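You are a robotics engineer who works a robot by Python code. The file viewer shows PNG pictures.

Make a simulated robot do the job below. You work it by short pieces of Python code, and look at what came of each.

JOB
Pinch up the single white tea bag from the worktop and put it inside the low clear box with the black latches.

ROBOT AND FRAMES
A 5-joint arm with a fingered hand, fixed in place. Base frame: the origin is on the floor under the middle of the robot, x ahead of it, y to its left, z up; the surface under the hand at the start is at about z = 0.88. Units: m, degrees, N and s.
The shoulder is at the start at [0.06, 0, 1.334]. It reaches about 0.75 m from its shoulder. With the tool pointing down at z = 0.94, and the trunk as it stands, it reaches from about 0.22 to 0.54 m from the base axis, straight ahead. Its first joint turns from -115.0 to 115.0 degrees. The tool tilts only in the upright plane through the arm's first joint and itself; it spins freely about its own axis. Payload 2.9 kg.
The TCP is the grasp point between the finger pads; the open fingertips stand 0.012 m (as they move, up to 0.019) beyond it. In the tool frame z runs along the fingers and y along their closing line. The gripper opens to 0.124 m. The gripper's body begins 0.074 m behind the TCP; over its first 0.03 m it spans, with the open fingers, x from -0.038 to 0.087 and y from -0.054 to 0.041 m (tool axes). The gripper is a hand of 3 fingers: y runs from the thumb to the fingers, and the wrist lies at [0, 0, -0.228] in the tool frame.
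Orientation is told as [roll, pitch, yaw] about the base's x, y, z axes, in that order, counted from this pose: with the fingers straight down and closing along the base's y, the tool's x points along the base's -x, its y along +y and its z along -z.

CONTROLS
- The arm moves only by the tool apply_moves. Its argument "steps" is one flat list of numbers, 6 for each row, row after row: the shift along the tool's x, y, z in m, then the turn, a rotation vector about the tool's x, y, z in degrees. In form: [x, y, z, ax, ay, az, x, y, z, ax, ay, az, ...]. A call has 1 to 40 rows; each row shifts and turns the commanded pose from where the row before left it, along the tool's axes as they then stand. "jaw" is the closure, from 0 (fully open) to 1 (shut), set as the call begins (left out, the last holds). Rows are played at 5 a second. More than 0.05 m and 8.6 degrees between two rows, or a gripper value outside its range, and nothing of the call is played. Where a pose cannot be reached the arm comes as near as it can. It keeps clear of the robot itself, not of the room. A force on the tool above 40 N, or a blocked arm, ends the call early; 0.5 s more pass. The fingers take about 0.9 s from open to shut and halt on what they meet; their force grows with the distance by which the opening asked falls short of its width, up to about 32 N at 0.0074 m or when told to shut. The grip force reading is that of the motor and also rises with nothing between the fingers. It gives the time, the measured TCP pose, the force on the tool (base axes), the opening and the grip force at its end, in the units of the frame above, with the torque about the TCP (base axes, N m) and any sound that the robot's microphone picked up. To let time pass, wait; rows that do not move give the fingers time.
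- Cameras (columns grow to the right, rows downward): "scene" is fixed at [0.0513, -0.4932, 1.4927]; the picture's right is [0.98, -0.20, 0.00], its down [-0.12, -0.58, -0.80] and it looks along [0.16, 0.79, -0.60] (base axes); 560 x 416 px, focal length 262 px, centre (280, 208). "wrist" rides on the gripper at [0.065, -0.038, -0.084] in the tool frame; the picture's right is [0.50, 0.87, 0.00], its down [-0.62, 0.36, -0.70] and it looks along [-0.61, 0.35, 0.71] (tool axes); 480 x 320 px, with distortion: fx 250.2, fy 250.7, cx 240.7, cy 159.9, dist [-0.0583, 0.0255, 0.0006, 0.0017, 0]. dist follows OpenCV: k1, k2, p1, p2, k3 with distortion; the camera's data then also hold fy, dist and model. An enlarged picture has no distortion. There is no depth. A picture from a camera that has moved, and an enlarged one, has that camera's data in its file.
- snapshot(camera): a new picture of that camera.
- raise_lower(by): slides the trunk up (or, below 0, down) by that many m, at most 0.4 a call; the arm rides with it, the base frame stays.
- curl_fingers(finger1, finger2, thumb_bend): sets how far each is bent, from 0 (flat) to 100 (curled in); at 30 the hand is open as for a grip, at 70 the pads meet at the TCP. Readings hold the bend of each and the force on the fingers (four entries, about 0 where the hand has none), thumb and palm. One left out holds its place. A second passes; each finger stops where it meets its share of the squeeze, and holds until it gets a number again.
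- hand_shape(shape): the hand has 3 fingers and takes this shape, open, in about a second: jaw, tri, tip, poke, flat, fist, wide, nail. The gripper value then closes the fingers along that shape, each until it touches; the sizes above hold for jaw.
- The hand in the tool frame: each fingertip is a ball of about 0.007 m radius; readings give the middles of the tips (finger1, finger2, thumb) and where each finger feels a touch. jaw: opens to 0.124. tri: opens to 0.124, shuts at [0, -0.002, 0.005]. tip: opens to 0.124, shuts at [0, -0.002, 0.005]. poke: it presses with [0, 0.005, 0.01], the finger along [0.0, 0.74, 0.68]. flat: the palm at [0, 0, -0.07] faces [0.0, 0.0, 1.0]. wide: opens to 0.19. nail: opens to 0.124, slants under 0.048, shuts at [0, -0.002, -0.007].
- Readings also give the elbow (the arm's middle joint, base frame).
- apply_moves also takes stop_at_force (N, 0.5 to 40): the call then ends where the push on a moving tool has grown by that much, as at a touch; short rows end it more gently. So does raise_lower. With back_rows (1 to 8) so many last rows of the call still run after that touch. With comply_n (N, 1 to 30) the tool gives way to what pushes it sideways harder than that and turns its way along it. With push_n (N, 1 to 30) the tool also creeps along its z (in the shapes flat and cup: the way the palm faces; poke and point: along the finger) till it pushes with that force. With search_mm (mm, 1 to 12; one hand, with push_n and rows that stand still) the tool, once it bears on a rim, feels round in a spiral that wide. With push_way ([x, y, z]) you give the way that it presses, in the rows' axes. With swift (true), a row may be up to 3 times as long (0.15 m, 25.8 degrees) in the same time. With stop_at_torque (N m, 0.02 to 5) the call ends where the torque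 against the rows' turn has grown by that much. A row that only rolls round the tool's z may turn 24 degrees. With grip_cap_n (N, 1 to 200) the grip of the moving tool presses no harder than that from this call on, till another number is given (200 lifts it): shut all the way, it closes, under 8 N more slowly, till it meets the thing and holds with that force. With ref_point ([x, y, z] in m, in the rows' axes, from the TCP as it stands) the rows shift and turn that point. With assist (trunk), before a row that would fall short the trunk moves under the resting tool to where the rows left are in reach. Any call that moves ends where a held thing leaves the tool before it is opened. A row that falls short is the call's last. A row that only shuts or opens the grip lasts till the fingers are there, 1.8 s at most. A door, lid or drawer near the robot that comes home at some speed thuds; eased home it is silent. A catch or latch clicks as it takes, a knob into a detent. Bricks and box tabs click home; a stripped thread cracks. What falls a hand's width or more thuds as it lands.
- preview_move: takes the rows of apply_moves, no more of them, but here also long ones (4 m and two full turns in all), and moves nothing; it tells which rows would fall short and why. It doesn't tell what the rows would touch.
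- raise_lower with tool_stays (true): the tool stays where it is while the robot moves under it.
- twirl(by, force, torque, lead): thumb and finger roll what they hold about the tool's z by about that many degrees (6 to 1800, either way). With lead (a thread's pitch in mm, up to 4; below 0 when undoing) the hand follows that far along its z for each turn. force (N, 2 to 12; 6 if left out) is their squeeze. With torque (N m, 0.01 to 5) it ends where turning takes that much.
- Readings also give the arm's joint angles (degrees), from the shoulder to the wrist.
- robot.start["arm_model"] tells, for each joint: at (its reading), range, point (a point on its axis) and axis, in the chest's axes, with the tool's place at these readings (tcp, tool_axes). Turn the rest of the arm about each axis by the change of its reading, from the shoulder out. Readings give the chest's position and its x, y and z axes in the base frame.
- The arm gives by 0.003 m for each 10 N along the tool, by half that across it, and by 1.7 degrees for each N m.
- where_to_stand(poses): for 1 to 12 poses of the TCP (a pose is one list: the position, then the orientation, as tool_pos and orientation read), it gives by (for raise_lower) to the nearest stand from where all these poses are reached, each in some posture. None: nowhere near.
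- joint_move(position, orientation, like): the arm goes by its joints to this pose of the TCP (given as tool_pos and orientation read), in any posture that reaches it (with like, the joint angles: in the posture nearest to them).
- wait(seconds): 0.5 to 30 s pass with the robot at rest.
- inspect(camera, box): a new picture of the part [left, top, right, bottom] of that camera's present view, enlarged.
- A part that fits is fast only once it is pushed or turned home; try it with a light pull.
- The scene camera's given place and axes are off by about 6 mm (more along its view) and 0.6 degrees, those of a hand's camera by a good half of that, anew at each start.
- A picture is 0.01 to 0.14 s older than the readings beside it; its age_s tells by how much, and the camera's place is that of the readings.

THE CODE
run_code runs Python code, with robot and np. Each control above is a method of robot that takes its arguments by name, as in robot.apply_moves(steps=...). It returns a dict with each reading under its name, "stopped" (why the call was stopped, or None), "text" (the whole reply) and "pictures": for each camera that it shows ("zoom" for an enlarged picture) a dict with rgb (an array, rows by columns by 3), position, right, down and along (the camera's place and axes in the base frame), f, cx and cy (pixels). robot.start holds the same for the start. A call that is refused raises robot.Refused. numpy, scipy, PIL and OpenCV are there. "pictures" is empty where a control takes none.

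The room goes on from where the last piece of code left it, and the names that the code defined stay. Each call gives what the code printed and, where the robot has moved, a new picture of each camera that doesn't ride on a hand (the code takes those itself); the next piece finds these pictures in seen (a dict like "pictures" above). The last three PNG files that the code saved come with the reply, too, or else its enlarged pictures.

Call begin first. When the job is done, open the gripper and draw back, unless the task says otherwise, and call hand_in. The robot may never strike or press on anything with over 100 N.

Request:
begin()

```text
The code runs in /workdir/runs/start0.
clock: 0.0
tool_pos: [0.3055, -0.1508, 1.2746]
orientation: [0.0, 0.0, 0.0]
contact_force: [-0.1, 0.0, -0.2]
torque: [0.0, 0.01, -0.05]
finger_gap: 0.1238
grasp_force: 0.0
shape: jaw
bend: [30.0, 30.0, 30.0]
finger forces: [0.0, 0.0, 0.0, 0.0, 0.0, 0.0]
fingertips: [[0.0581, 0.0341, 0.0052], [-0.0589, 0.0337, 0.005], [0.0001, -0.0694, 0.0045]]
joint angles: [31.7, 11.4, 0.0, 116.4, 0.0, 52.3, -121.7]
elbow: [0.1375, -0.048, 1.6159]
trunk travel left (down, up): [-0.875, 0.115]
chest position: [0.0004, 0.0014, 1.3335]
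chest axes: [[1.0, 0.0, 0.0], [0.0, 1.0, -0.0006], [0.0, 0.0006, 1.0]]
at 0 s; pictures: scene
```

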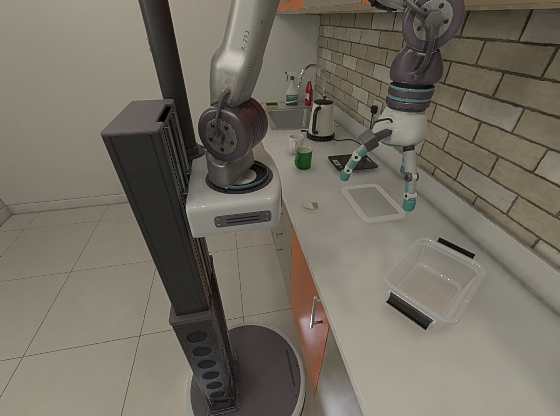

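```python
from PIL import Image
print(robot.start.keys())
print(robot.start['arm_model'])
def save(p,name,s=1):
    im=Image.fromarray(np.asarray(p['rgb']).astype('uint8'))
    if s!=1: im=im.resize((im.width*s,im.height*s),Image.LANCZOS)
    im.save(name)
z=robot.inspect(camera='scene',box=[270,130,430,250]); save(z['pictures']['zoom'],'a.png')
z=robot.inspect(camera='scene',box=[290,190,330,220]); save(z['pictures']['zoom'],'b.png')
w=robot.snapshot(camera='wrist'); save(w['pictures']['wrist'],'c.png',2)
print({k:v for k,v in w['pictures']['wrist'].items() if k!='rgb'})
print({k:v for k,v in z['pictures']['zoom'].items() if k!='rgb'})
```

```text
dict_keys(['stopped', 'text', 'clock', 'tool_pos', 'orientation', 'contact_force', 'torque', 'finger_gap', 'grasp_force', 'shape', 'bend', 'finger forces', 'fingertips', 'joint angles', 'elbow', 'trunk travel left (down, up)', 'chest position', 'chest axes', 'pictures', 'arm_model'])
{'at': [31.7, 11.35, 0.0, 116.37, 0.0, 52.27, -121.7], 'range': [[-112.0, 112.0], [-18.0, 155.0], [0.0, 0.0], [2.0, 147.0], [0.0, 0.0], [-115.0, 115.0], [-172.0, 172.0]], 'point': [[0.06, -0.0007, -0.0999], [0.06, -0.0008, 0.0001], [0.0748, -0.0099, 0.0865], [0.1367, -0.0483, 0.2816], [0.2026, -0.089, 0.2634], [0.3061, -0.1529, 0.1692], [0.3061, -0.1528, 0.0992]], 'axis': [[0.0, 0.0006, -1.0], [0.5255, 0.8508, 0.0005], [0.0, 0.0, 0.0], [0.5255, 0.8508, 0.0005], [0.0, 0.0, 0.0], [0.5255, 0.8508, 0.0005], [0.0, 0.0005, -1.0]], 'slides': [False, False, False, False, False, False, False], 'tcp': [0.3061, -0.1527, -0.0589], 'tool_axes': [[-1.0, 0.0, 0.0], [0.0, 1.0, 0.0005], [0.0, 0.0005, -1.0]]}
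{'position': array([ 0.2393, -0.1885,  1.36  ]), 'right': array([-4.999e-01,  8.661e-01, -5.000e-04]), 'down': array([0.6165, 0.3563, 0.702 ]), 'along': array([ 0.6082,  0.3506, -0.7121]), 'f': 250.2, 'cx': 240.7, 'cy': 159.9, 'fy': 250.7, 'dist': array([-0.0583,  0.0255,  0.0006,  0.0017,  0.    ]), 'model': 'radial', 'age_s': 0.038}
{'position': array([ 0.0513, -0.4932,  1.4927]), 'right': array([ 0.9798, -0.2002,  0.    ]), 'down': array([-0.1192, -0.5833, -0.8035]), 'along': array([ 0.1609,  0.7872, -0.5953]), 'f': 3627.8, 'cx': -136.0, 'cy': 249.6, 'age_s': 0.034}
at 0 s; pictures: a.png, b.png, c.png
```

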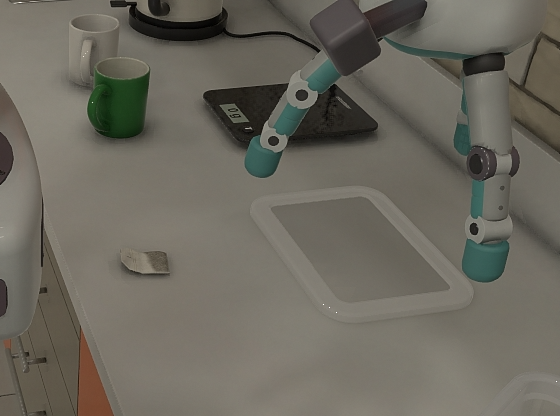

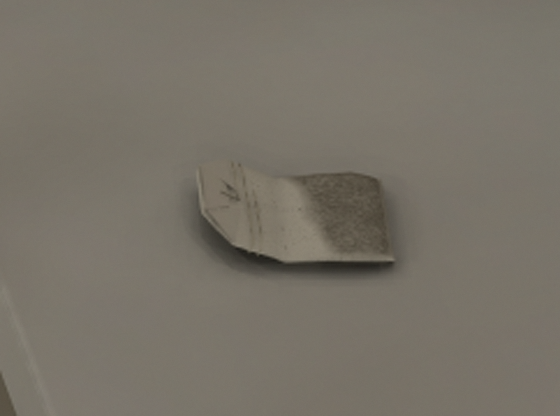

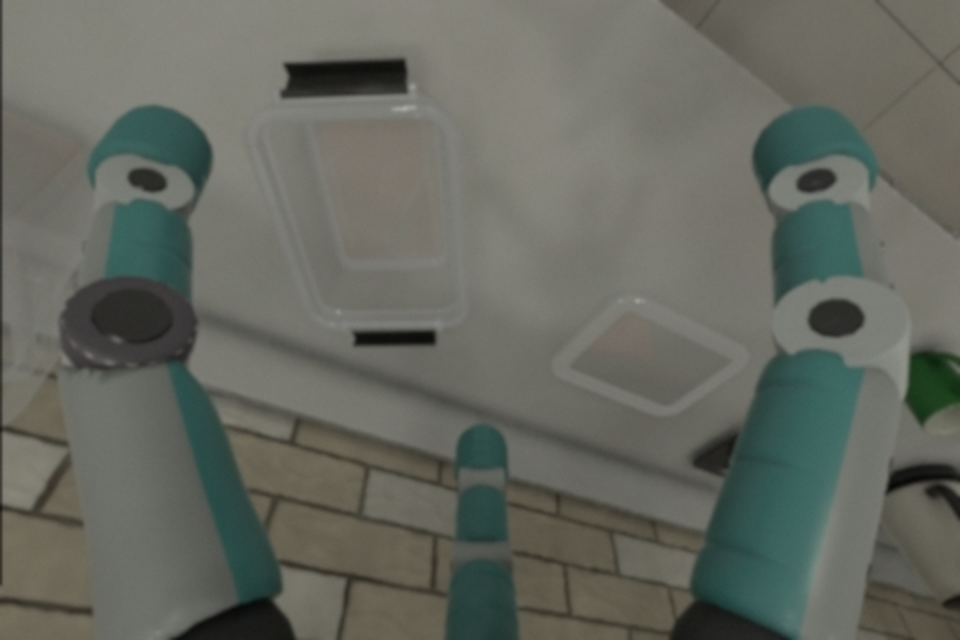

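```python
import cv2
def ray(p,u,v):
    if 'dist' in p and p['dist'] is not None:
        K=np.array([[p['f'],0,p['cx']],[0,p.get('fy',p['f']),p['cy']],[0,0,1]])
        x,y=cv2.undistortPoints(np.array([[[u,v]]],float),K,np.array(p['dist'],float))[0,0]
    else:
        x=(u-p['cx'])/p['f']; y=(v-p['cy'])/p['f']
    d=np.array(p['along'])+x*np.array(p['right'])+y*np.array(p['down'])
    return np.array(p['position']),d/np.linalg.norm(d)
def onz(p,u,v,z=0.88):
    o,d=ray(p,u,v); return o+d*(z-o[2])/d[2]
def proj(p,P):
    q=np.array(P)-p['position']; c=np.array([q@p['right'],q@p['down'],q@p['along']])
    if 'dist' in p:
        K=np.array([[p['f'],0,p['cx']],[0,p.get('fy',p['f']),p['cy']],[0,0,1]])
        return cv2.projectPoints(c[None],np.zeros(3),np.zeros(3),K,np.array(p['dist'],float))[0][0,0]
    return np.array([p['cx']+p['f']*c[0]/c[2],p['cy']+p['f']*c[1]/c[2]])
zb=z['pictures']['zoom']
for uv in [(197,168),(202,212),(285,263),(394,261),(380,178),(295,178)]: print(uv,onz(zb,*uv).round(4))
S=robot.start['pictures']['scene']
W0=w['pictures']['wrist']
for uv in [(423,238),(485,268),(440,327),(386,280)]: print(uv,onz(S,*uv,0.95).round(3))
z2=robot.inspect(camera='scene',box=[360,215,520,345]); save(z2['pictures']['zoom'],'a.png')
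z3=robot.inspect(camera='wrist',box=[0,20,160,240]); save(z3['pictures']['zoom'],'b.png')
save(robot.snapshot(camera='scene')['pictures']['scene'],'c.png',2)
```

```text
(197, 168) [0.3204 0.3368 0.88  ]
(202, 212) [0.3158 0.3153 0.88  ]
(285, 263) [0.3321 0.287  0.88  ]
(394, 261) [0.3625 0.2817 0.88  ]
(380, 178) [0.3713 0.3212 0.88  ]
(295, 178) [0.347  0.3262 0.88  ]
(423, 238) [ 0.59  -0.011  0.95 ]
(485, 268) [ 0.679 -0.148  0.95 ]
(440, 327) [ 0.45  -0.268  0.95 ]
(386, 280) [ 0.4   -0.131  0.95 ]
at 0 s; pictures: a.png, b.png, c.png
```

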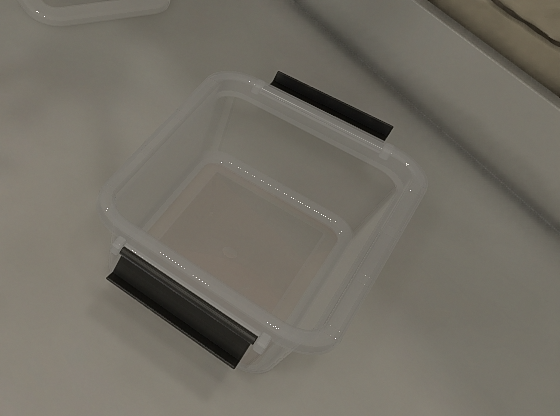

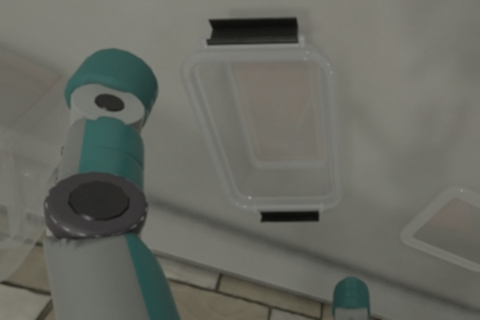

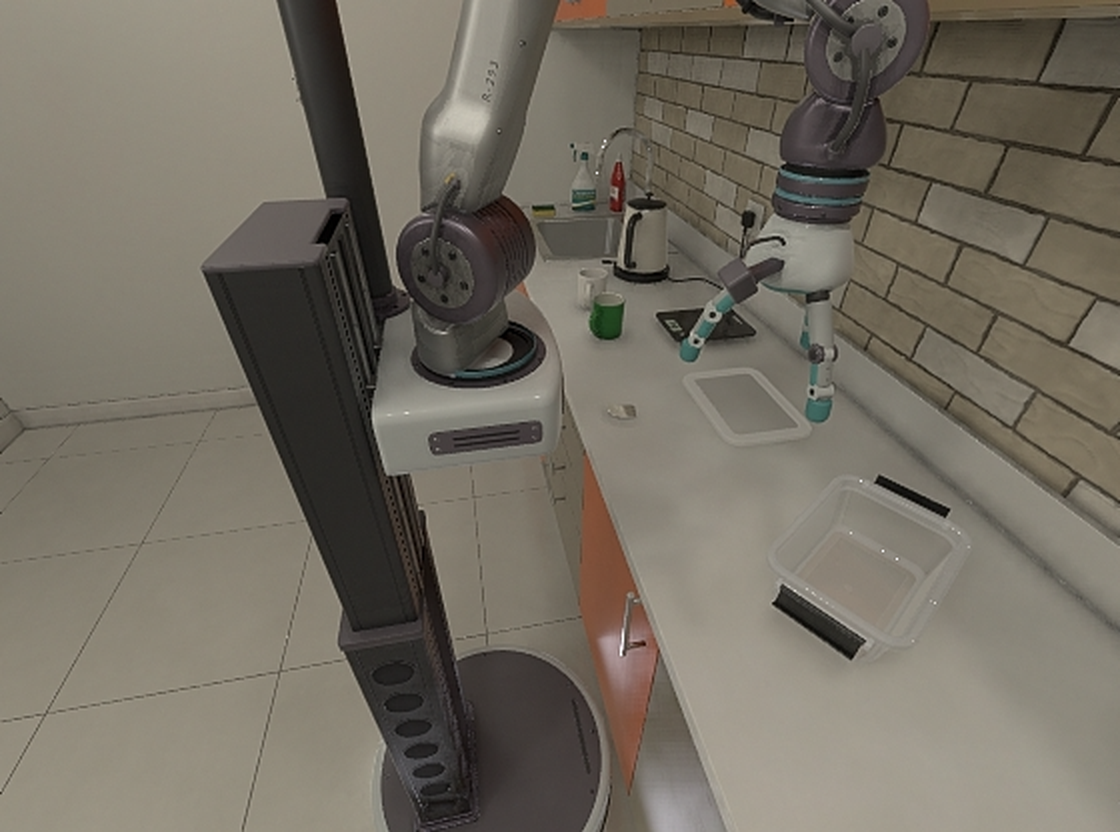

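```python
from scipy.spatial.transform import Rotation as Rot
R0=np.diag([-1.,1,-1])
def Rof(o): return Rot.from_euler('xyz',o,degrees=True).as_matrix()@R0
last=robot.start
def show(r):
    global last
    last=r
    print({k:r.get(k) for k in ['stopped','clock','tool_pos','orientation','contact_force','finger_gap','grasp_force','finger forces','fingertips','joint angles']})
def rows_to(pos,ori,step=0.04,ang=8,frm=None):
    f=frm or last
    p0=np.array(f['tool_pos']);Ra=Rof(f['orientation']);Rb=Rof(ori);p1=np.array(pos,float)
    rv=Rot.from_matrix(Ra.T@Rb).as_rotvec()
    n=int(max(1,np.ceil(np.linalg.norm(p1-p0)/step),np.ceil(np.degrees(np.linalg.norm(rv))/ang)))
    out=[];R=Ra
    for i in range(n):
        out+=list(R.T@(p1-p0)/n)+list(np.degrees(rv)/n)
        R=R@Rot.from_rotvec(rv/n).as_matrix()
    return [float(x) for x in out]
def go(pos,ori,step=0.04,ang=8,**k):
    r=robot.apply_moves(steps=rows_to(pos,ori,step,ang),**k); show(r); return r
r=go([0.3055,-0.1508,1.2746],[0,0,-80])
W1=robot.snapshot(camera='wrist')['pictures']['wrist']; save(W1,'a.png',2)
```

```text
{'stopped': None, 'clock': 2.7, 'tool_pos': [0.3056, -0.1512, 1.2744], 'orientation': [0.3, -0.2, -79.8], 'contact_force': [0.6, 0.2, -1.4], 'finger_gap': 0.1238, 'grasp_force': 0.0, 'finger forces': [0.0, 0.1, 0.0, 0.0, 0.0, 0.0], 'fingertips': [[0.0581, 0.0341, 0.0052], [-0.0589, 0.0337, 0.005], [0.0001, -0.0694, 0.0045]], 'joint angles': [31.8, 11.3, 0.0, 116.5, 0.0, 52.0, -42.0]}
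at 3 s; pictures: scene, a.png
```

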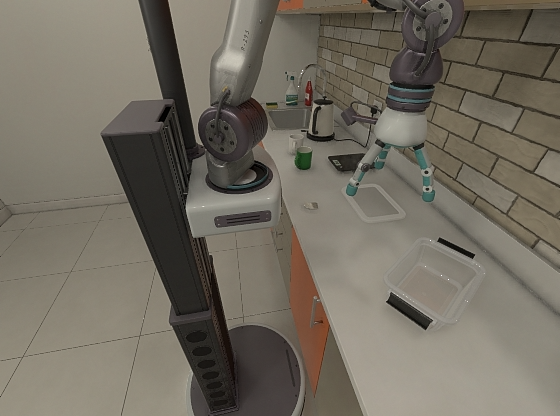

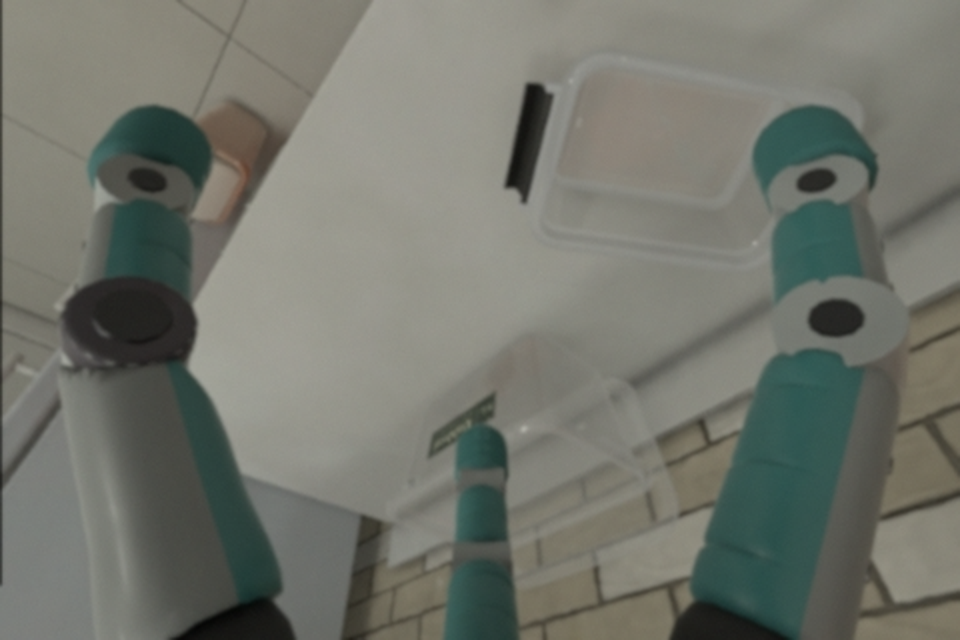

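```python
print(robot.where_to_stand(poses=[[0.343,0.305,0.885,0,0,-12],[0.53,-0.14,0.93,0,0,-12],[0.53,-0.14,1.1,0,0,-12],[0.343,0.305,1.1,0,0,-12]])['text'])
r=go([0.36,0.05,1.2],[0,0,-40])
r=go([0.32,0.29,1.06],[0,0,-12])
W2=robot.snapshot(camera='wrist')['pictures']['wrist']; save(W2,'a.png',2)
```

```text
by: None
{'stopped': None, 'clock': 4.5, 'tool_pos': [0.361, 0.0495, 1.1989], 'orientation': [-0.3, 0.2, -40.2], 'contact_force': [0.3, -0.2, -0.3], 'finger_gap': 0.1238, 'grasp_force': 0.2, 'finger forces': [0.1, 0.0, 0.1, 0.0, 0.0, 0.0], 'fingertips': [[0.0581, 0.0341, 0.0052], [-0.0589, 0.0337, 0.005], [0.0001, -0.0694, 0.0045]], 'joint angles': [-9.1, 22.9, 0.0, 120.9, 0.0, 36.4, -40.6]}
{'stopped': None, 'clock': 7.3, 'tool_pos': [0.3198, 0.2891, 1.0622], 'orientation': [-0.1, -0.1, -11.8], 'contact_force': [-0.1, 0.0, 0.2], 'finger_gap': 0.1238, 'grasp_force': 0.1, 'finger forces': [0.0, 0.0, 0.0, 0.0, 0.1, 0.0], 'fingertips': [[0.0581, 0.0341, 0.0052], [-0.0589, 0.0337, 0.005], [0.0001, -0.0694, 0.0045]], 'joint angles': [-47.8, 53.9, 0.0, 99.9, 0.0, 26.1, -30.3]}
at 7 s; pictures: scene, a.png
```

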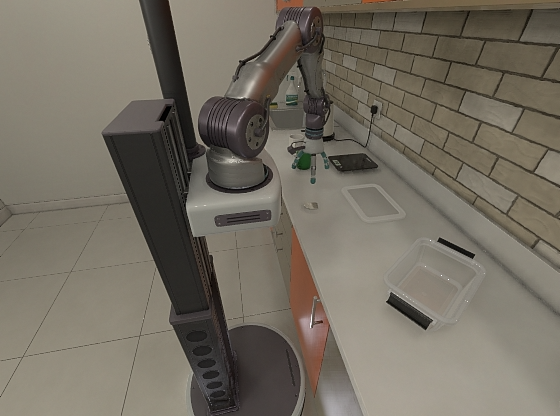

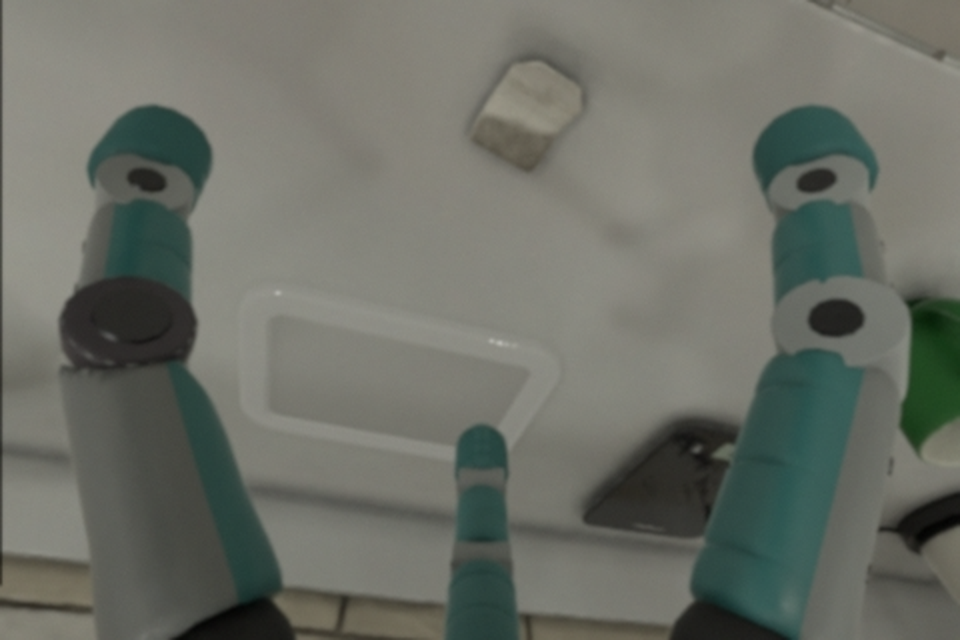

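```python
Z2=robot.inspect(camera='wrist',box=[215,20,315,95])['pictures']['zoom']; save(Z2,'a.png',2)
print({k:v for k,v in Z2.items() if k!='rgb'},Z2['rgb'].shape)
ZS=robot.inspect(camera='scene',box=[290,190,330,220])['pictures']['zoom']; save(ZS,'b.png',2)
for p in [[0.343,0.305,0.885,0,0,-12],[0.53,-0.14,0.93,0,0,-12],[0.53,-0.14,1.1,0,0,-12],[0.343,0.305,1.1,0,0,-12],[0.49,-0.14,0.91,0,0,-12]]:
    print(p,robot.where_to_stand(poses=[p])['text'])
```

```text
{'position': array([0.2466, 0.2666, 1.147 ]), 'right': array([-0.3118,  0.9501, -0.0024]), 'down': array([0.6763, 0.2237, 0.7018]), 'along': array([ 0.6674,  0.2172, -0.7123]), 'f': 1033.7, 'cx': 138.1, 'cy': 588.5, 'age_s': 0.037} (320, 480, 3)
[0.343, 0.305, 0.885, 0, 0, -12] by: -0.2
[0.53, -0.14, 0.93, 0, 0, -12] by: -0.2
[0.53, -0.14, 1.1, 0, 0, -12] by: 0.0
[0.343, 0.305, 1.1, 0, 0, -12] by: 0.0
[0.49, -0.14, 0.91, 0, 0, -12] by: -0.2
at 7 s; pictures: scene, a.png, b.png
```

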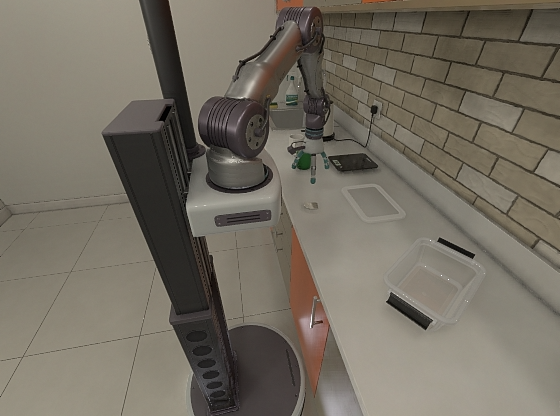

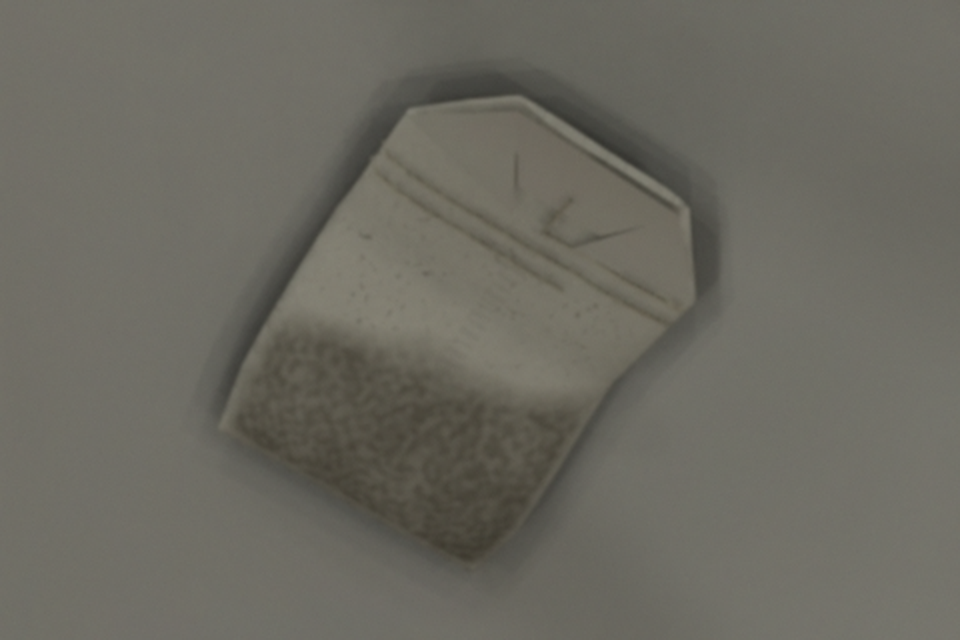

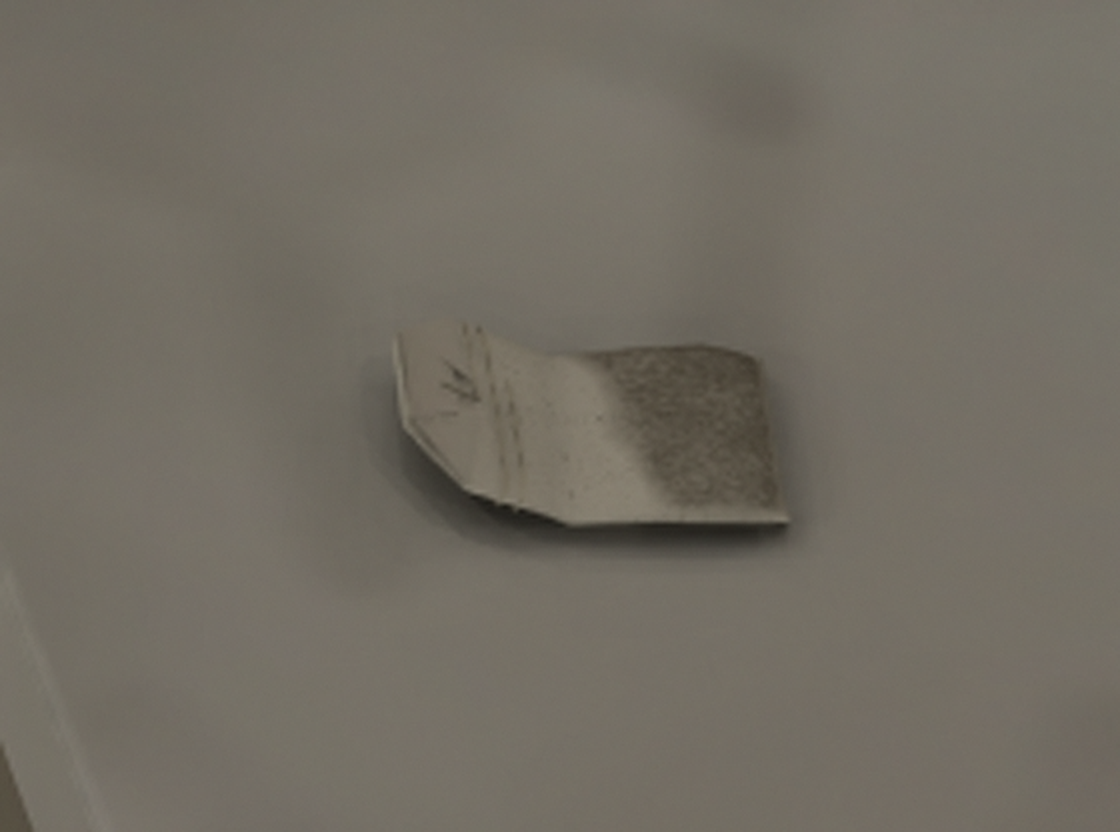

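```python
def tri(rs):
    A=np.zeros((3,3));b=np.zeros(3)
    for o,d in rs:
        M=np.eye(3)-np.outer(d,d);A+=M;b+=M@o
    P=np.linalg.solve(A,b)
    return P,[float(np.linalg.norm((np.eye(3)-np.outer(d,d))@(P-o)).round(4)) for o,d in rs]
pairs=[((222,426),(789,520)),((474,564),(760,360)),((409,110),(466,490)),((520,96),(405,425)),((688,207),(394,340)),((694,300),(440,318))]
for a,b in pairs:
    P,e=tri([ray(Z2,a[0]/2,a[1]/2),ray(ZS,b[0]/2,b[1]/2)]);print(P.round(4),e,onz(Z2,a[0]/2,a[1]/2,0.884).round(4))
r=robot.raise_lower(by=-0.15,tool_stays=True);show(r)
r=robot.hand_shape(shape='tip');show(r)
r=go([0.29,0.30,0.96],[0,0,-12])
W3=robot.snapshot(camera='wrist')['pictures']['wrist']; save(W3,'a.png',2)
```

```text
[0.3702 0.2987 0.8672] [0.0007, 0.0007] [0.3635 0.2968 0.884 ]
[0.3796 0.3406 0.865 ] [0.0008, 0.0008] [0.3715 0.3357 0.884 ]
[0.3232 0.3082 0.8722] [0.0003, 0.0003] [0.3196 0.3064 0.884 ]
[0.3167 0.3197 0.8764] [0.0007, 0.0007] [0.3141 0.3183 0.884 ]
[0.323  0.346  0.8724] [0.0005, 0.0005] [0.3193 0.3427 0.884 ]
[0.3329 0.3525 0.8707] [0.0005, 0.0005] [0.3292 0.3484 0.884 ]
{'stopped': None, 'clock': 10.2, 'tool_pos': [0.32, 0.2902, 1.0641], 'orientation': [0.0, -0.1, -11.8], 'contact_force': [0.0, -0.7, -0.3], 'finger_gap': 0.1238, 'grasp_force': 0.0, 'finger forces': [0.0, 0.0, 0.0, 0.1, 0.1, 0.0], 'fingertips': [[0.0581, 0.0341, 0.0052], [-0.0589, 0.0337, 0.005], [0.0001, -0.0694, 0.0045]], 'joint angles': [-47.9, 33.7, 0.0, 95.4, 0.0, 50.8, -30.3]}
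{'stopped': None, 'clock': 11.1, 'tool_pos': [0.3206, 0.2889, 1.0635], 'orientation': [-0.1, -0.1, -11.8], 'contact_force': [0.2, -0.2, -0.5], 'finger_gap': 0.1238, 'grasp_force': 0.1, 'finger forces': [0.0, 0.0, 0.0, 0.0, 0.1, 0.1], 'fingertips': [[0.0581, 0.0341, 0.0052], [-0.0589, 0.0337, 0.005], [0.0001, -0.0694, 0.0045]], 'joint angles': [-47.9, 33.8, 0.0, 95.4, 0.0, 50.7, -30.3]}
{'stopped': None, 'clock': 12.2, 'tool_pos': [0.289, 0.3004, 0.96], 'orientation': [0.3, -0.2, -12.3], 'contact_force': [-0.5, -0.1, 0.8], 'finger_gap': 0.1238, 'grasp_force': 0.1, 'finger forces': [0.1, 0.0, 0.1, 0.0, 0.1, 0.0], 'fingertips': [[0.0581, 0.0341, 0.0052], [-0.0589, 0.0337, 0.005], [0.0001, -0.0694, 0.0045]], 'joint angles': [-52.5, 45.3, 0.0, 104.3, 0.0, 30.0, -25.2]}
at 12 s; pictures: scene, a.png
```

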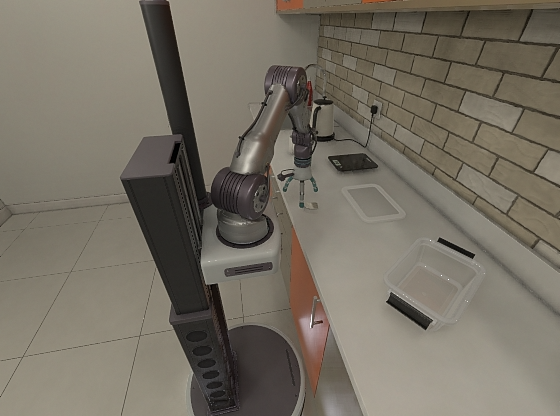

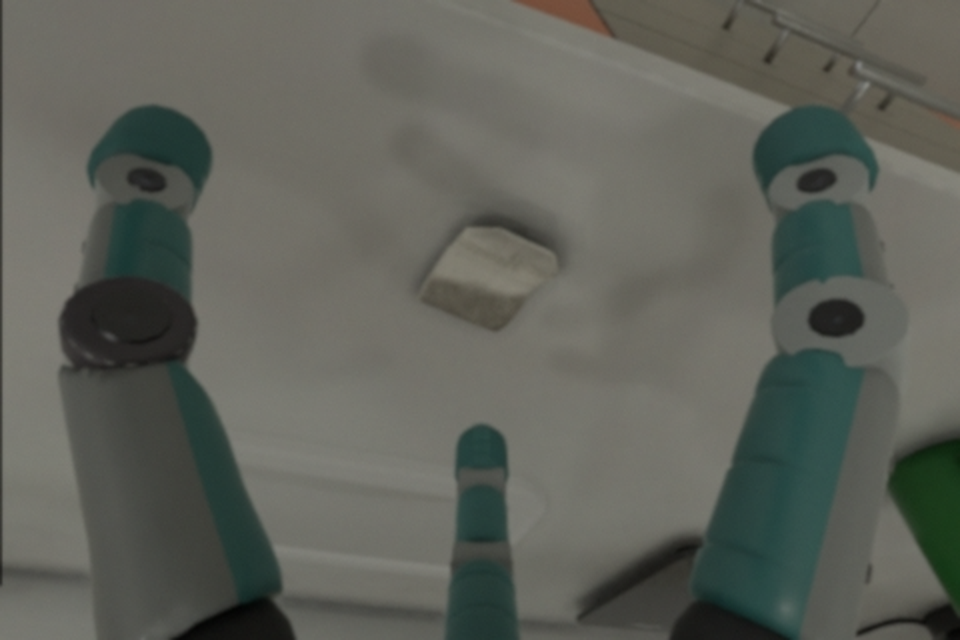

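```python
Z3=robot.inspect(camera='wrist',box=[190,100,300,180])['pictures']['zoom']; save(Z3,'a.png',2)
for j in [0.3,0.45,0.6,0.75,0.9,1.0]:
    r=robot.apply_moves(steps=[0]*6*3,jaw=j,grip_cap_n=8); last=r
    print(j,r['finger_gap'],r['fingertips'],r['bend'],r['grasp_force'],r['finger forces'])
save(robot.snapshot(camera='wrist')['pictures']['wrist'],'b.png',2)
save(robot.inspect(camera='scene',box=[270,160,340,220])['pictures']['zoom'],'c.png',2)
```

```text
0.3 0.0871 [[0.0431, 0.0251, 0.0051], [-0.0431, 0.0248, 0.0046], [-0.0005, -0.0501, 0.0046]] [42.0, 42.0, 42.0] 0.0 [0.1, 0.0, 0.0, 0.0, 0.1, 0.0]
0.45 0.0678 [[0.0348, 0.02, 0.0054], [-0.0348, 0.0197, 0.0048], [0.0, -0.0406, 0.0047]] [48.0, 48.0, 49.0] 0.1 [0.0, 0.1, 0.0, 0.0, 0.0, 0.1]
0.6 0.0493 [[0.0269, 0.0162, 0.0048], [-0.0268, 0.0161, 0.0056], [-0.0002, -0.0322, 0.004]] [54.0, 54.0, 54.0] 0.1 [0.1, 0.0, 0.0, 0.0, 0.1, 0.0]
0.75 0.032 [[0.0188, 0.0117, 0.0046], [-0.0184, 0.0103, 0.0051], [0.0002, -0.0225, 0.0052]] [60.0, 60.0, 60.0] 0.1 [0.0, 0.0, 0.0, 0.0, 0.0, 0.0]
0.9 0.0111 [[0.0103, 0.0064, 0.0048], [-0.0101, 0.0061, 0.005], [0.0003, -0.0122, 0.0047]] [67.0, 67.0, 66.0] 0.1 [0.1, 0.1, 0.0, 0.1, 0.1, 0.0]
1.0 0.0 [[0.0046, 0.0029, 0.0061], [-0.005, 0.0026, 0.0057], [0.0005, -0.0061, 0.0044]] [70.0, 70.0, 70.0] 8.2 [0.1, 0.0, 0.0, 0.1, 0.0, 0.1]
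at 21 s; pictures: scene, a.png, b.png, c.png
```

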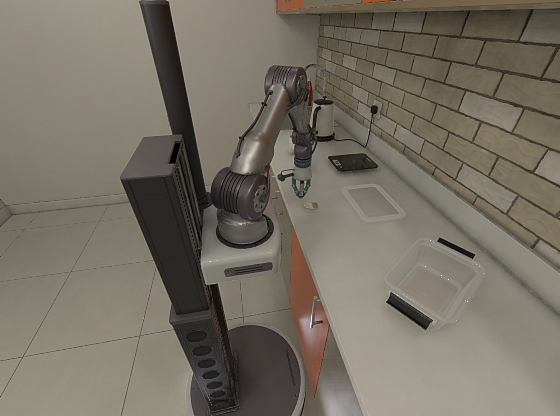

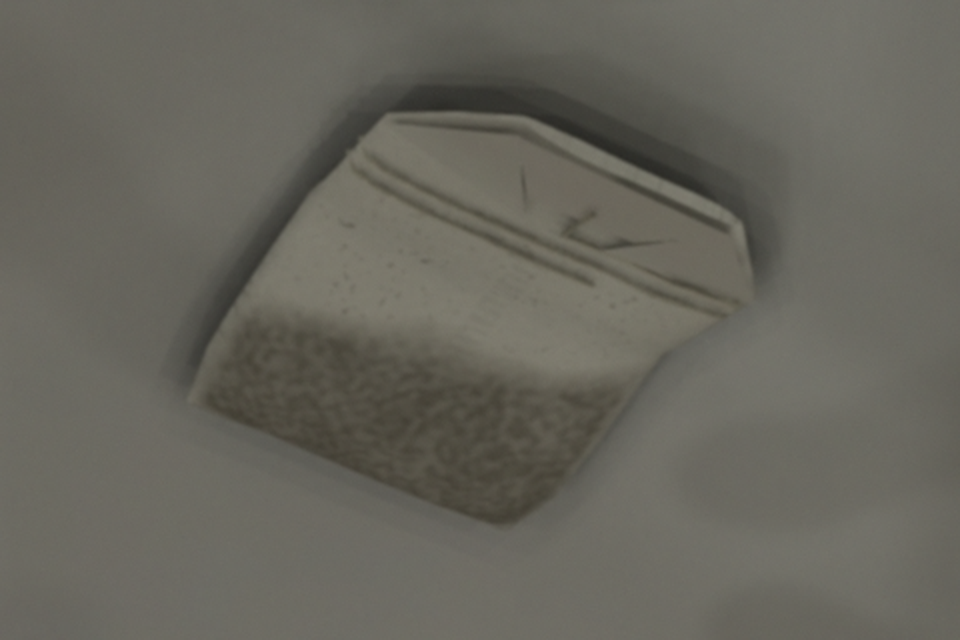

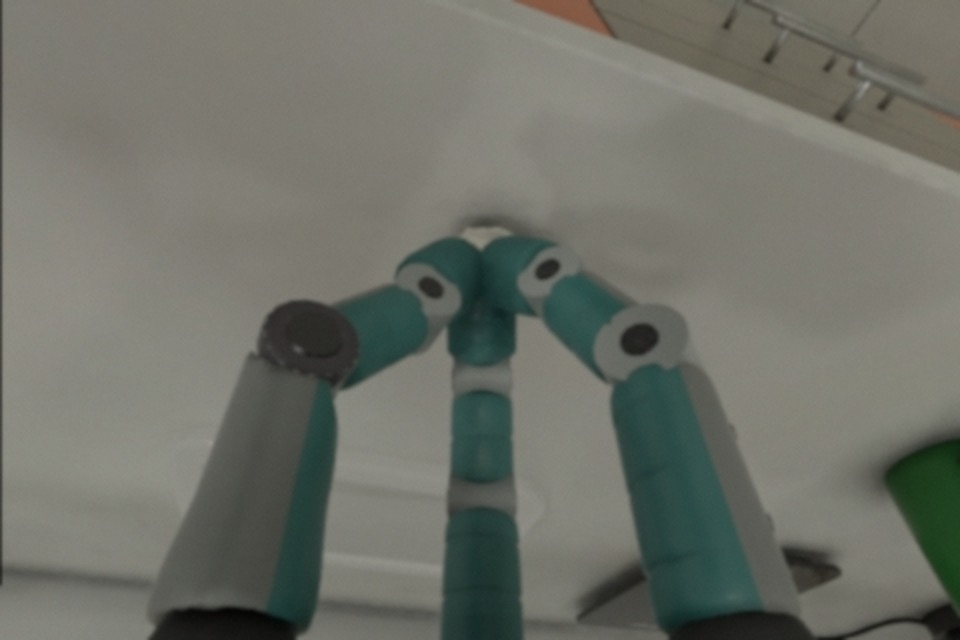

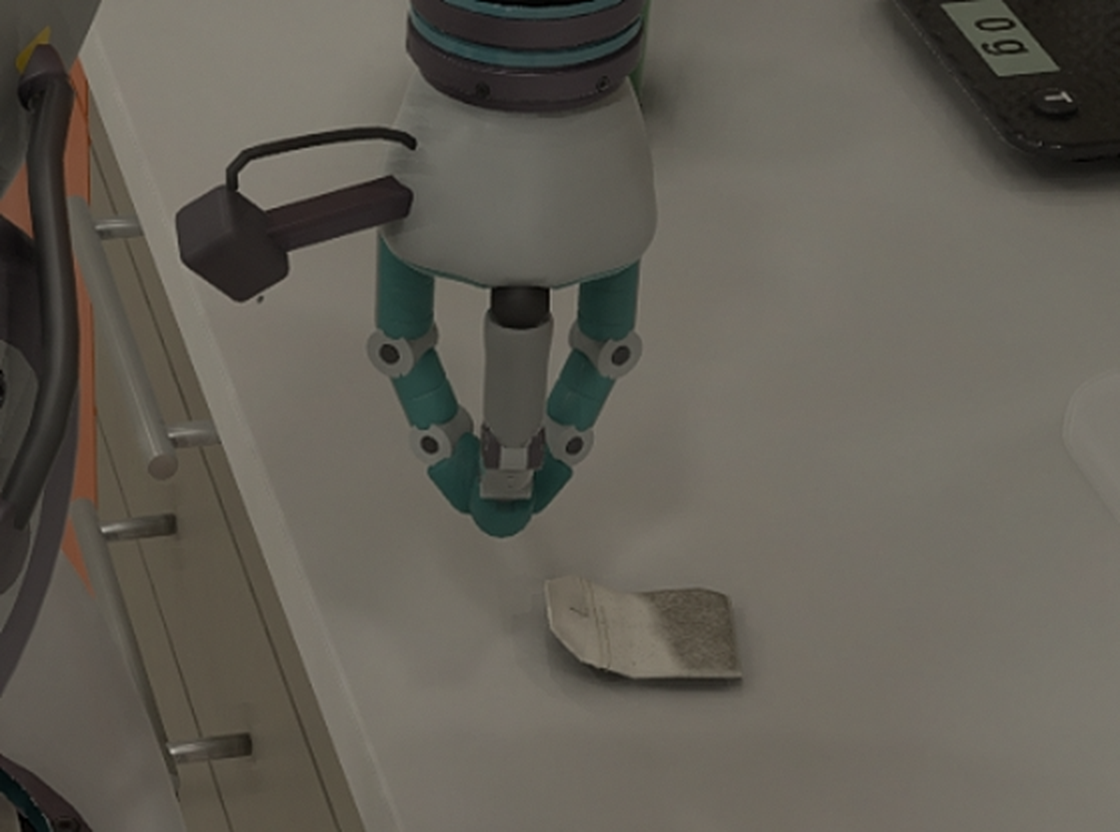

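```python
p3=[(189,400),(505,526),(388,114),(528,117),(740,220),(754,297)]
for (a,b),c in zip(pairs,p3):
    P,e=tri([ray(Z2,a[0]/2,a[1]/2),ray(Z3,c[0]/2,c[1]/2)])
    P2,e2=tri([ray(ZS,b[0]/2,b[1]/2),ray(Z3,c[0]/2,c[1]/2)])
    print(P.round(4),e,P2.round(4),e2)
r=go([0.36,0.22,0.94],[0,0,-12])
r=go([0.36,0.22,0.91],[0,0,-12])
r=robot.apply_moves(steps=[0,0,0.002,0,0,0]*25,stop_at_force=2.5);show(r);print(r['text'])
```

```text
[0.3632 0.2966 0.8846] [0.0002, 0.0002] [0.3708 0.2968 0.8715] [0.0035, 0.0035]
[0.371  0.3352 0.8851] [0.0002, 0.0002] [0.38   0.3381 0.8703] [0.004, 0.004]
[0.318  0.3055 0.89  ] [0.0, 0.0] [0.3252 0.3075 0.8745] [0.0025, 0.0025]
[0.3113 0.3164 0.8948] [0.0002, 0.0002] [0.3194 0.3202 0.8777] [0.0024, 0.0024]
[0.3165 0.3396 0.8941] [0.0002, 0.0002] [0.3256 0.3458 0.8749] [0.0032, 0.0032]
[0.3272 0.3462 0.8906] [0.0002, 0.0002] [0.3345 0.3513 0.8745] [0.0037, 0.0037]
{'stopped': None, 'clock': 22.0, 'tool_pos': [0.3604, 0.2211, 0.9395], 'orientation': [-0.1, 0.0, -12.0], 'contact_force': [0.4, 0.2, -0.5], 'finger_gap': 0.0, 'grasp_force': 7.9, 'finger forces': [0.1, 0.0, 0.1, 0.0, 0.0, 0.1], 'fingertips': [[0.0037, 0.0034, 0.0063], [-0.0044, 0.0029, 0.0051], [0.0005, -0.0061, 0.0044]], 'joint angles': [-36.2, 48.2, 0.0, 105.1, 0.0, 26.7, -41.8]}
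{'stopped': None, 'clock': 22.8, 'tool_pos': [0.3606, 0.2186, 0.9104], 'orientation': [-0.2, 0.1, -12.0], 'contact_force': [0.6, -0.2, -0.3], 'finger_gap': 0.0, 'grasp_force': 8.2, 'finger forces': [0.0, 0.0, 0.0, 0.0, 0.0, 0.0], 'fingertips': [[0.0037, 0.0034, 0.0063], [-0.0044, 0.0029, 0.0051], [0.0005, -0.0061, 0.0044]], 'joint angles': [-35.9, 52.8, 0.0, 104.8, 0.0, 22.6, -42.1]}
{'stopped': "stopped in row 10: the force on the tool changed by as much as was asked; the commanded pose now lies on the row's line, as far along as the tool got", 'clock': 25.3, 'tool_pos': [0.3613, 0.2184, 0.8926], 'orientation': [-0.2, 0.1, -12.0], 'contact_force': [2.0, -0.1, 1.1], 'finger_gap': 0.0, 'grasp_force': 7.6, 'finger forces': [0.1, 0.1, 0.0, 0.0, 0.1, 0.0], 'fingertips': [[0.0037, 0.0034, 0.0063], [-0.0044, 0.0029, 0.0051], [0.0005, -0.0061, 0.0044]], 'joint angles': [-36.0, 55.6, 0.0, 104.0, 0.0, 20.5, -42.0]}
clock: 25.3
tool_pos: [0.3613, 0.2184, 0.8926]
orientation: [-0.2, 0.1, -12.0]
contact_force: [2.0, -0.1, 1.1]
torque: [-0.03, -0.06, 0.03]
finger_gap: 0.0
grasp_force: 7.6
shape: tip
bend: [70.0, 70.0, 70.0]
finger forces: [0.1, 0.1, 0.0, 0.0, 0.1, 0.0]
fingertips: [[0.0037, 0.0034, 0.0063], [-0.0044, 0.0029, 0.0051], [0.0005, -0.0061, 0.0044]]
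joint angles: [-36.0, 55.6, 0.0, 104.0, 0.0, 20.5, -42.0]
elbow: [0.2717, 0.1542, 1.3238]
joints allow a turn about the tool's z of: [210.0, -130.0]
trunk travel left (down, up): [-0.725, 0.265]
chest position: [0.0013, 0.003, 1.1837]
chest axes: [[1.0, 0.0, -0.0007], [0.0, 1.0, -0.0022], [0.0007, 0.0022, 1.0]]
stopped in row 10: the force on the tool changed by as much as was asked; the commanded pose now lies on the row's line, as far along as the tool got
at 25 s; pictures: scene
```

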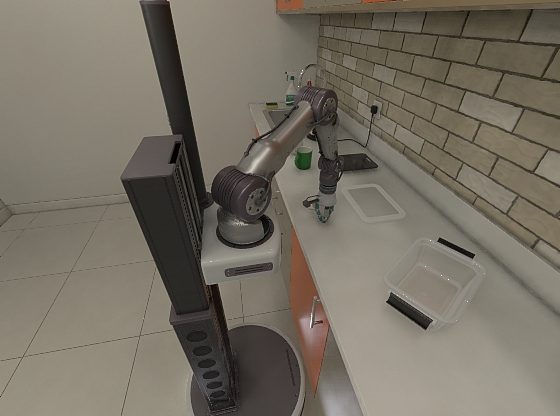

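```python
r=robot.wait(seconds=0.6);show(r)
r=robot.apply_moves(steps=[0,0,0.001,0,0,0]+[0]*18);show(r)
Zc=robot.inspect(camera='scene',box=[295,185,355,230])['pictures']['zoom'];save(Zc,'a.png',2)
print(proj(Zc,r['tool_pos'])*2, proj(Zc,np.array(r['tool_pos'])+[0,0,-0.005])*2)
r=go([0.36,0.22,0.95],[0,0,-12])
r=robot.hand_shape(shape='jaw');show(r)
for j in [0.5,0.6,0.75,0.9]:
    r=robot.apply_moves(steps=[0]*6*3,jaw=j,grip_cap_n=8); last=r
    print(j,r['finger_gap'],r['fingertips'],r['bend'],r['grasp_force'],r['finger forces'])
r=robot.apply_moves(steps=[0]*6*3,jaw=0.5); last=r
save(robot.snapshot(camera='wrist')['pictures']['wrist'],'b.png',2)
```

```text
{'stopped': None, 'clock': 25.9, 'tool_pos': [0.3609, 0.2184, 0.8927], 'orientation': [-0.2, 0.1, -11.9], 'contact_force': [0.3, 0.1, 1.0], 'finger_gap': 0.0, 'grasp_force': 7.7, 'finger forces': [0.0, 0.0, 0.0, 0.1, 0.1, 0.0], 'fingertips': [[0.0037, 0.0034, 0.0063], [-0.0044, 0.0029, 0.0051], [0.0005, -0.0061, 0.0044]], 'joint angles': [-36.1, 55.6, 0.0, 104.1, 0.0, 20.4, -42.0]}
{'stopped': None, 'clock': 26.8, 'tool_pos': [0.361, 0.2184, 0.8926], 'orientation': [-0.2, 0.1, -11.9], 'contact_force': [-1.2, -0.3, 1.6], 'finger_gap': 0.0, 'grasp_force': 7.7, 'finger forces': [0.0, 0.1, 0.0, 0.0, 0.1, 0.0], 'fingertips': [[0.0037, 0.0034, 0.0063], [-0.0044, 0.0029, 0.0051], [0.0005, -0.0061, 0.0044]], 'joint angles': [-36.1, 55.6, 0.0, 104.0, 0.0, 20.5, -42.0]}
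[533.04036579 576.16384041] [530.57060955 595.72985356]
{'stopped': None, 'clock': 27.8, 'tool_pos': [0.359, 0.2212, 0.9494], 'orientation': [-0.2, 0.1, -11.9], 'contact_force': [0.8, 0.1, -0.4], 'finger_gap': 0.0, 'grasp_force': 8.0, 'finger forces': [0.1, 0.1, 0.0, 0.0, 0.0, 0.1], 'fingertips': [[0.0037, 0.0034, 0.0063], [-0.0044, 0.0029, 0.0051], [0.0005, -0.0061, 0.0044]], 'joint angles': [-36.3, 46.4, 0.0, 105.8, 0.0, 27.9, -41.7]}
{'stopped': None, 'clock': 28.7, 'tool_pos': [0.359, 0.221, 0.9492], 'orientation': [-0.2, 0.1, -11.9], 'contact_force': [-0.1, 0.5, 0.0], 'finger_gap': 0.1174, 'grasp_force': 0.0, 'finger forces': [0.0, 0.1, 0.1, 0.0, 0.0, 0.0], 'fingertips': [[0.0574, 0.0329, 0.0061], [-0.0567, 0.0329, 0.0063], [0.0, -0.0668, 0.0064]], 'joint angles': [-36.3, 46.4, 0.0, 105.8, 0.0, 27.9, -41.7]}
0.5 0.0616 [[0.0326, 0.0192, 0.0051], [-0.0325, 0.019, 0.0044], [0.0005, -0.0381, 0.0047]] [50.0, 50.0, 50.0] 0.0 [0.0, 0.1, 0.0, 0.0, 0.0, 0.0]
0.6 0.0483 [[0.0271, 0.0161, 0.0052], [-0.0271, 0.0161, 0.0046], [0.0005, -0.0317, 0.0043]] [54.0, 54.0, 54.0] 0.1 [0.0, 0.0, 0.1, 0.0, 0.0, 0.1]
0.75 0.0306 [[0.0189, 0.0111, 0.0052], [-0.0193, 0.0113, 0.0053], [-0.0006, -0.022, 0.0054]] [60.0, 60.0, 60.0] 0.1 [0.0, 0.2, 0.1, 0.0, 0.0, 0.0]
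0.9 0.0118 [[0.0108, 0.0058, 0.0054], [-0.0107, 0.0064, 0.0052], [-0.0001, -0.013, 0.0056]] [66.0, 66.0, 66.0] 0.1 [0.0, 0.0, 0.0, 0.1, 0.1, 0.1]
at 37 s; pictures: scene, a.png, b.png
```

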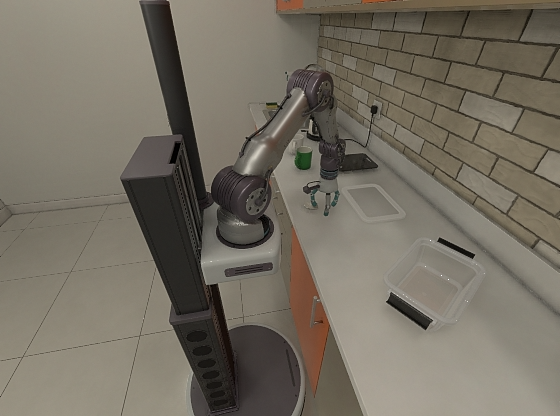

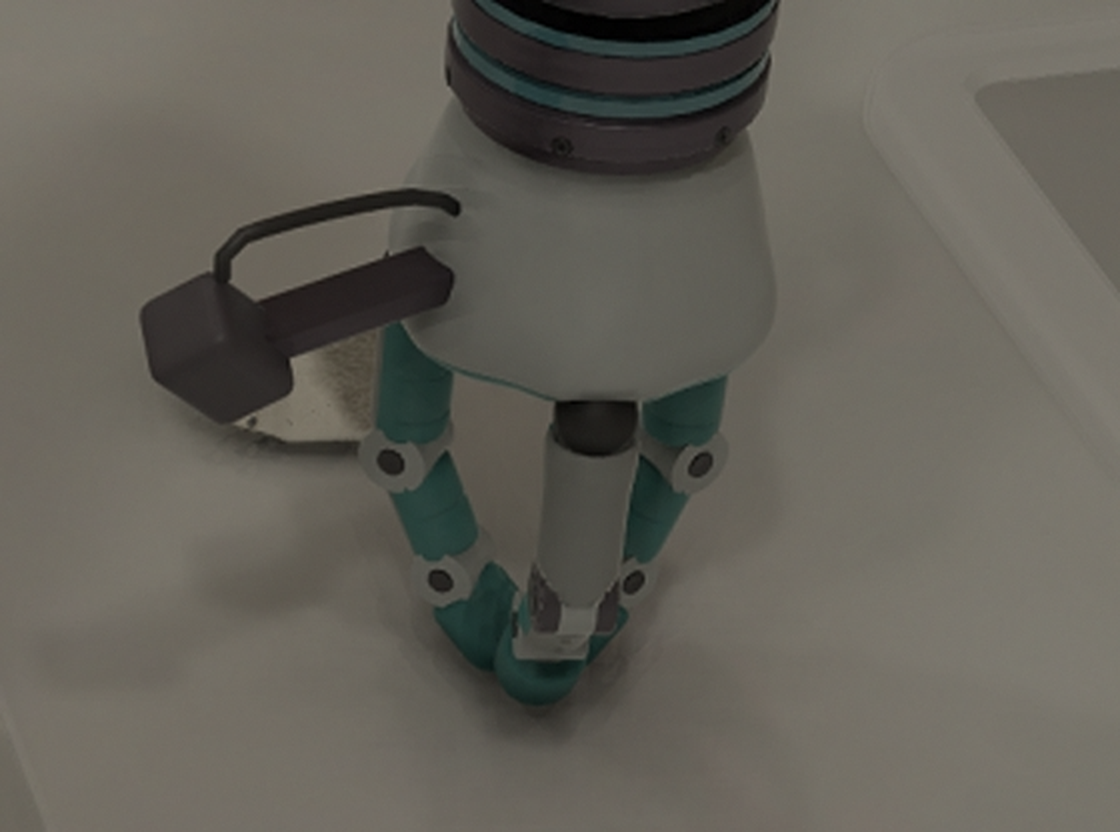

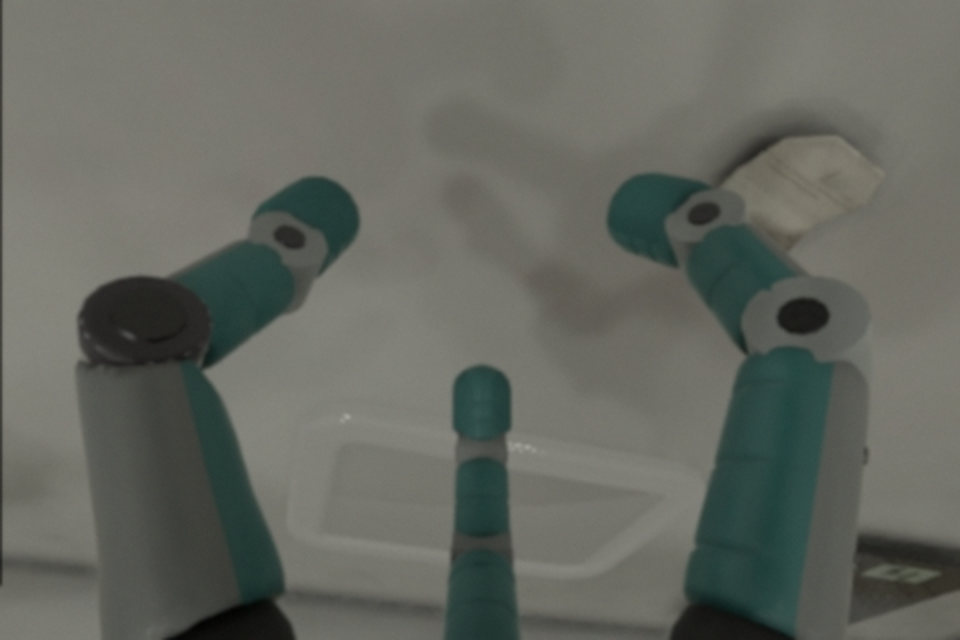

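```python
r=robot.hand_shape(shape='tip');last=r
r=robot.apply_moves(steps=[0]*6*3,jaw=0.42); last=r
r=go([0.3475,0.3204,0.95],[0,0,77.2])
r=go([0.3475,0.3204,0.925],[0,0,77.2],step=0.01)
r=robot.wait(seconds=0.5);show(r)
W4=robot.snapshot(camera='wrist')['pictures']['wrist']; save(W4,'a.png',2)
Z4=robot.inspect(camera='wrist',box=[165,60,315,160])['pictures']['zoom']; save(Z4,'b.png',2)
save(robot.inspect(camera='scene',box=[280,175,340,220])['pictures']['zoom'],'c.png',2)
corn=[tri([ray(Z2,a[0]/2,a[1]/2),ray(Z3,c[0]/2,c[1]/2)])[0] for (a,b),c in zip(pairs,p3)]
for P in corn: print(P.round(4),(proj(Z4,P)*2).round())
```

```text
{'stopped': None, 'clock': 42.2, 'tool_pos': [0.3478, 0.3207, 0.9518], 'orientation': [-0.1, 0.0, 77.1], 'contact_force': [0.1, -0.3, -0.2], 'finger_gap': 0.0715, 'grasp_force': 0.0, 'finger forces': [0.1, 0.1, 0.0, 0.1, 0.0, 0.0], 'fingertips': [[0.0359, 0.0211, 0.0053], [-0.0367, 0.0203, 0.0043], [0.0001, -0.0425, 0.0042]], 'joint angles': [-47.9, 53.7, 0.0, 85.8, 0.0, 40.4, -119.2]}
{'stopped': None, 'clock': 43.1, 'tool_pos': [0.3465, 0.3192, 0.9246], 'orientation': [-0.1, -0.1, 76.9], 'contact_force': [-0.9, 0.1, -0.5], 'finger_gap': 0.0715, 'grasp_force': 0.1, 'finger forces': [0.0, 0.1, 0.0, 0.0, 0.0, 0.1], 'fingertips': [[0.0359, 0.0211, 0.0053], [-0.0367, 0.0203, 0.0043], [0.0001, -0.0425, 0.0042]], 'joint angles': [-47.9, 57.3, 0.0, 85.7, 0.0, 36.9, -119.0]}
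{'stopped': None, 'clock': 43.6, 'tool_pos': [0.3465, 0.3193, 0.9249], 'orientation': [-0.1, -0.1, 76.9], 'contact_force': [0.0, 0.4, 0.0], 'finger_gap': 0.0715, 'grasp_force': 0.1, 'finger forces': [0.0, 0.1, 0.0, 0.0, 0.0, 0.0], 'fingertips': [[0.0359, 0.0211, 0.0053], [-0.0367, 0.0203, 0.0043], [0.0001, -0.0425, 0.0042]], 'joint angles': [-47.9, 57.2, 0.0, 85.7, 0.0, 36.9, -119.0]}
[0.3632 0.2966 0.8846] [360. -40.]
[0.371  0.3352 0.8851] [180. 340.]
[0.318  0.3055 0.89  ] [848. 244.]
[0.3113 0.3164 0.8948] [871. 397.]
[0.3165 0.3396 0.8941] [713. 566.]
[0.3272 0.3462 0.8906] [586. 566.]
at 44 s; pictures: scene, a.png, b.png, c.png
```

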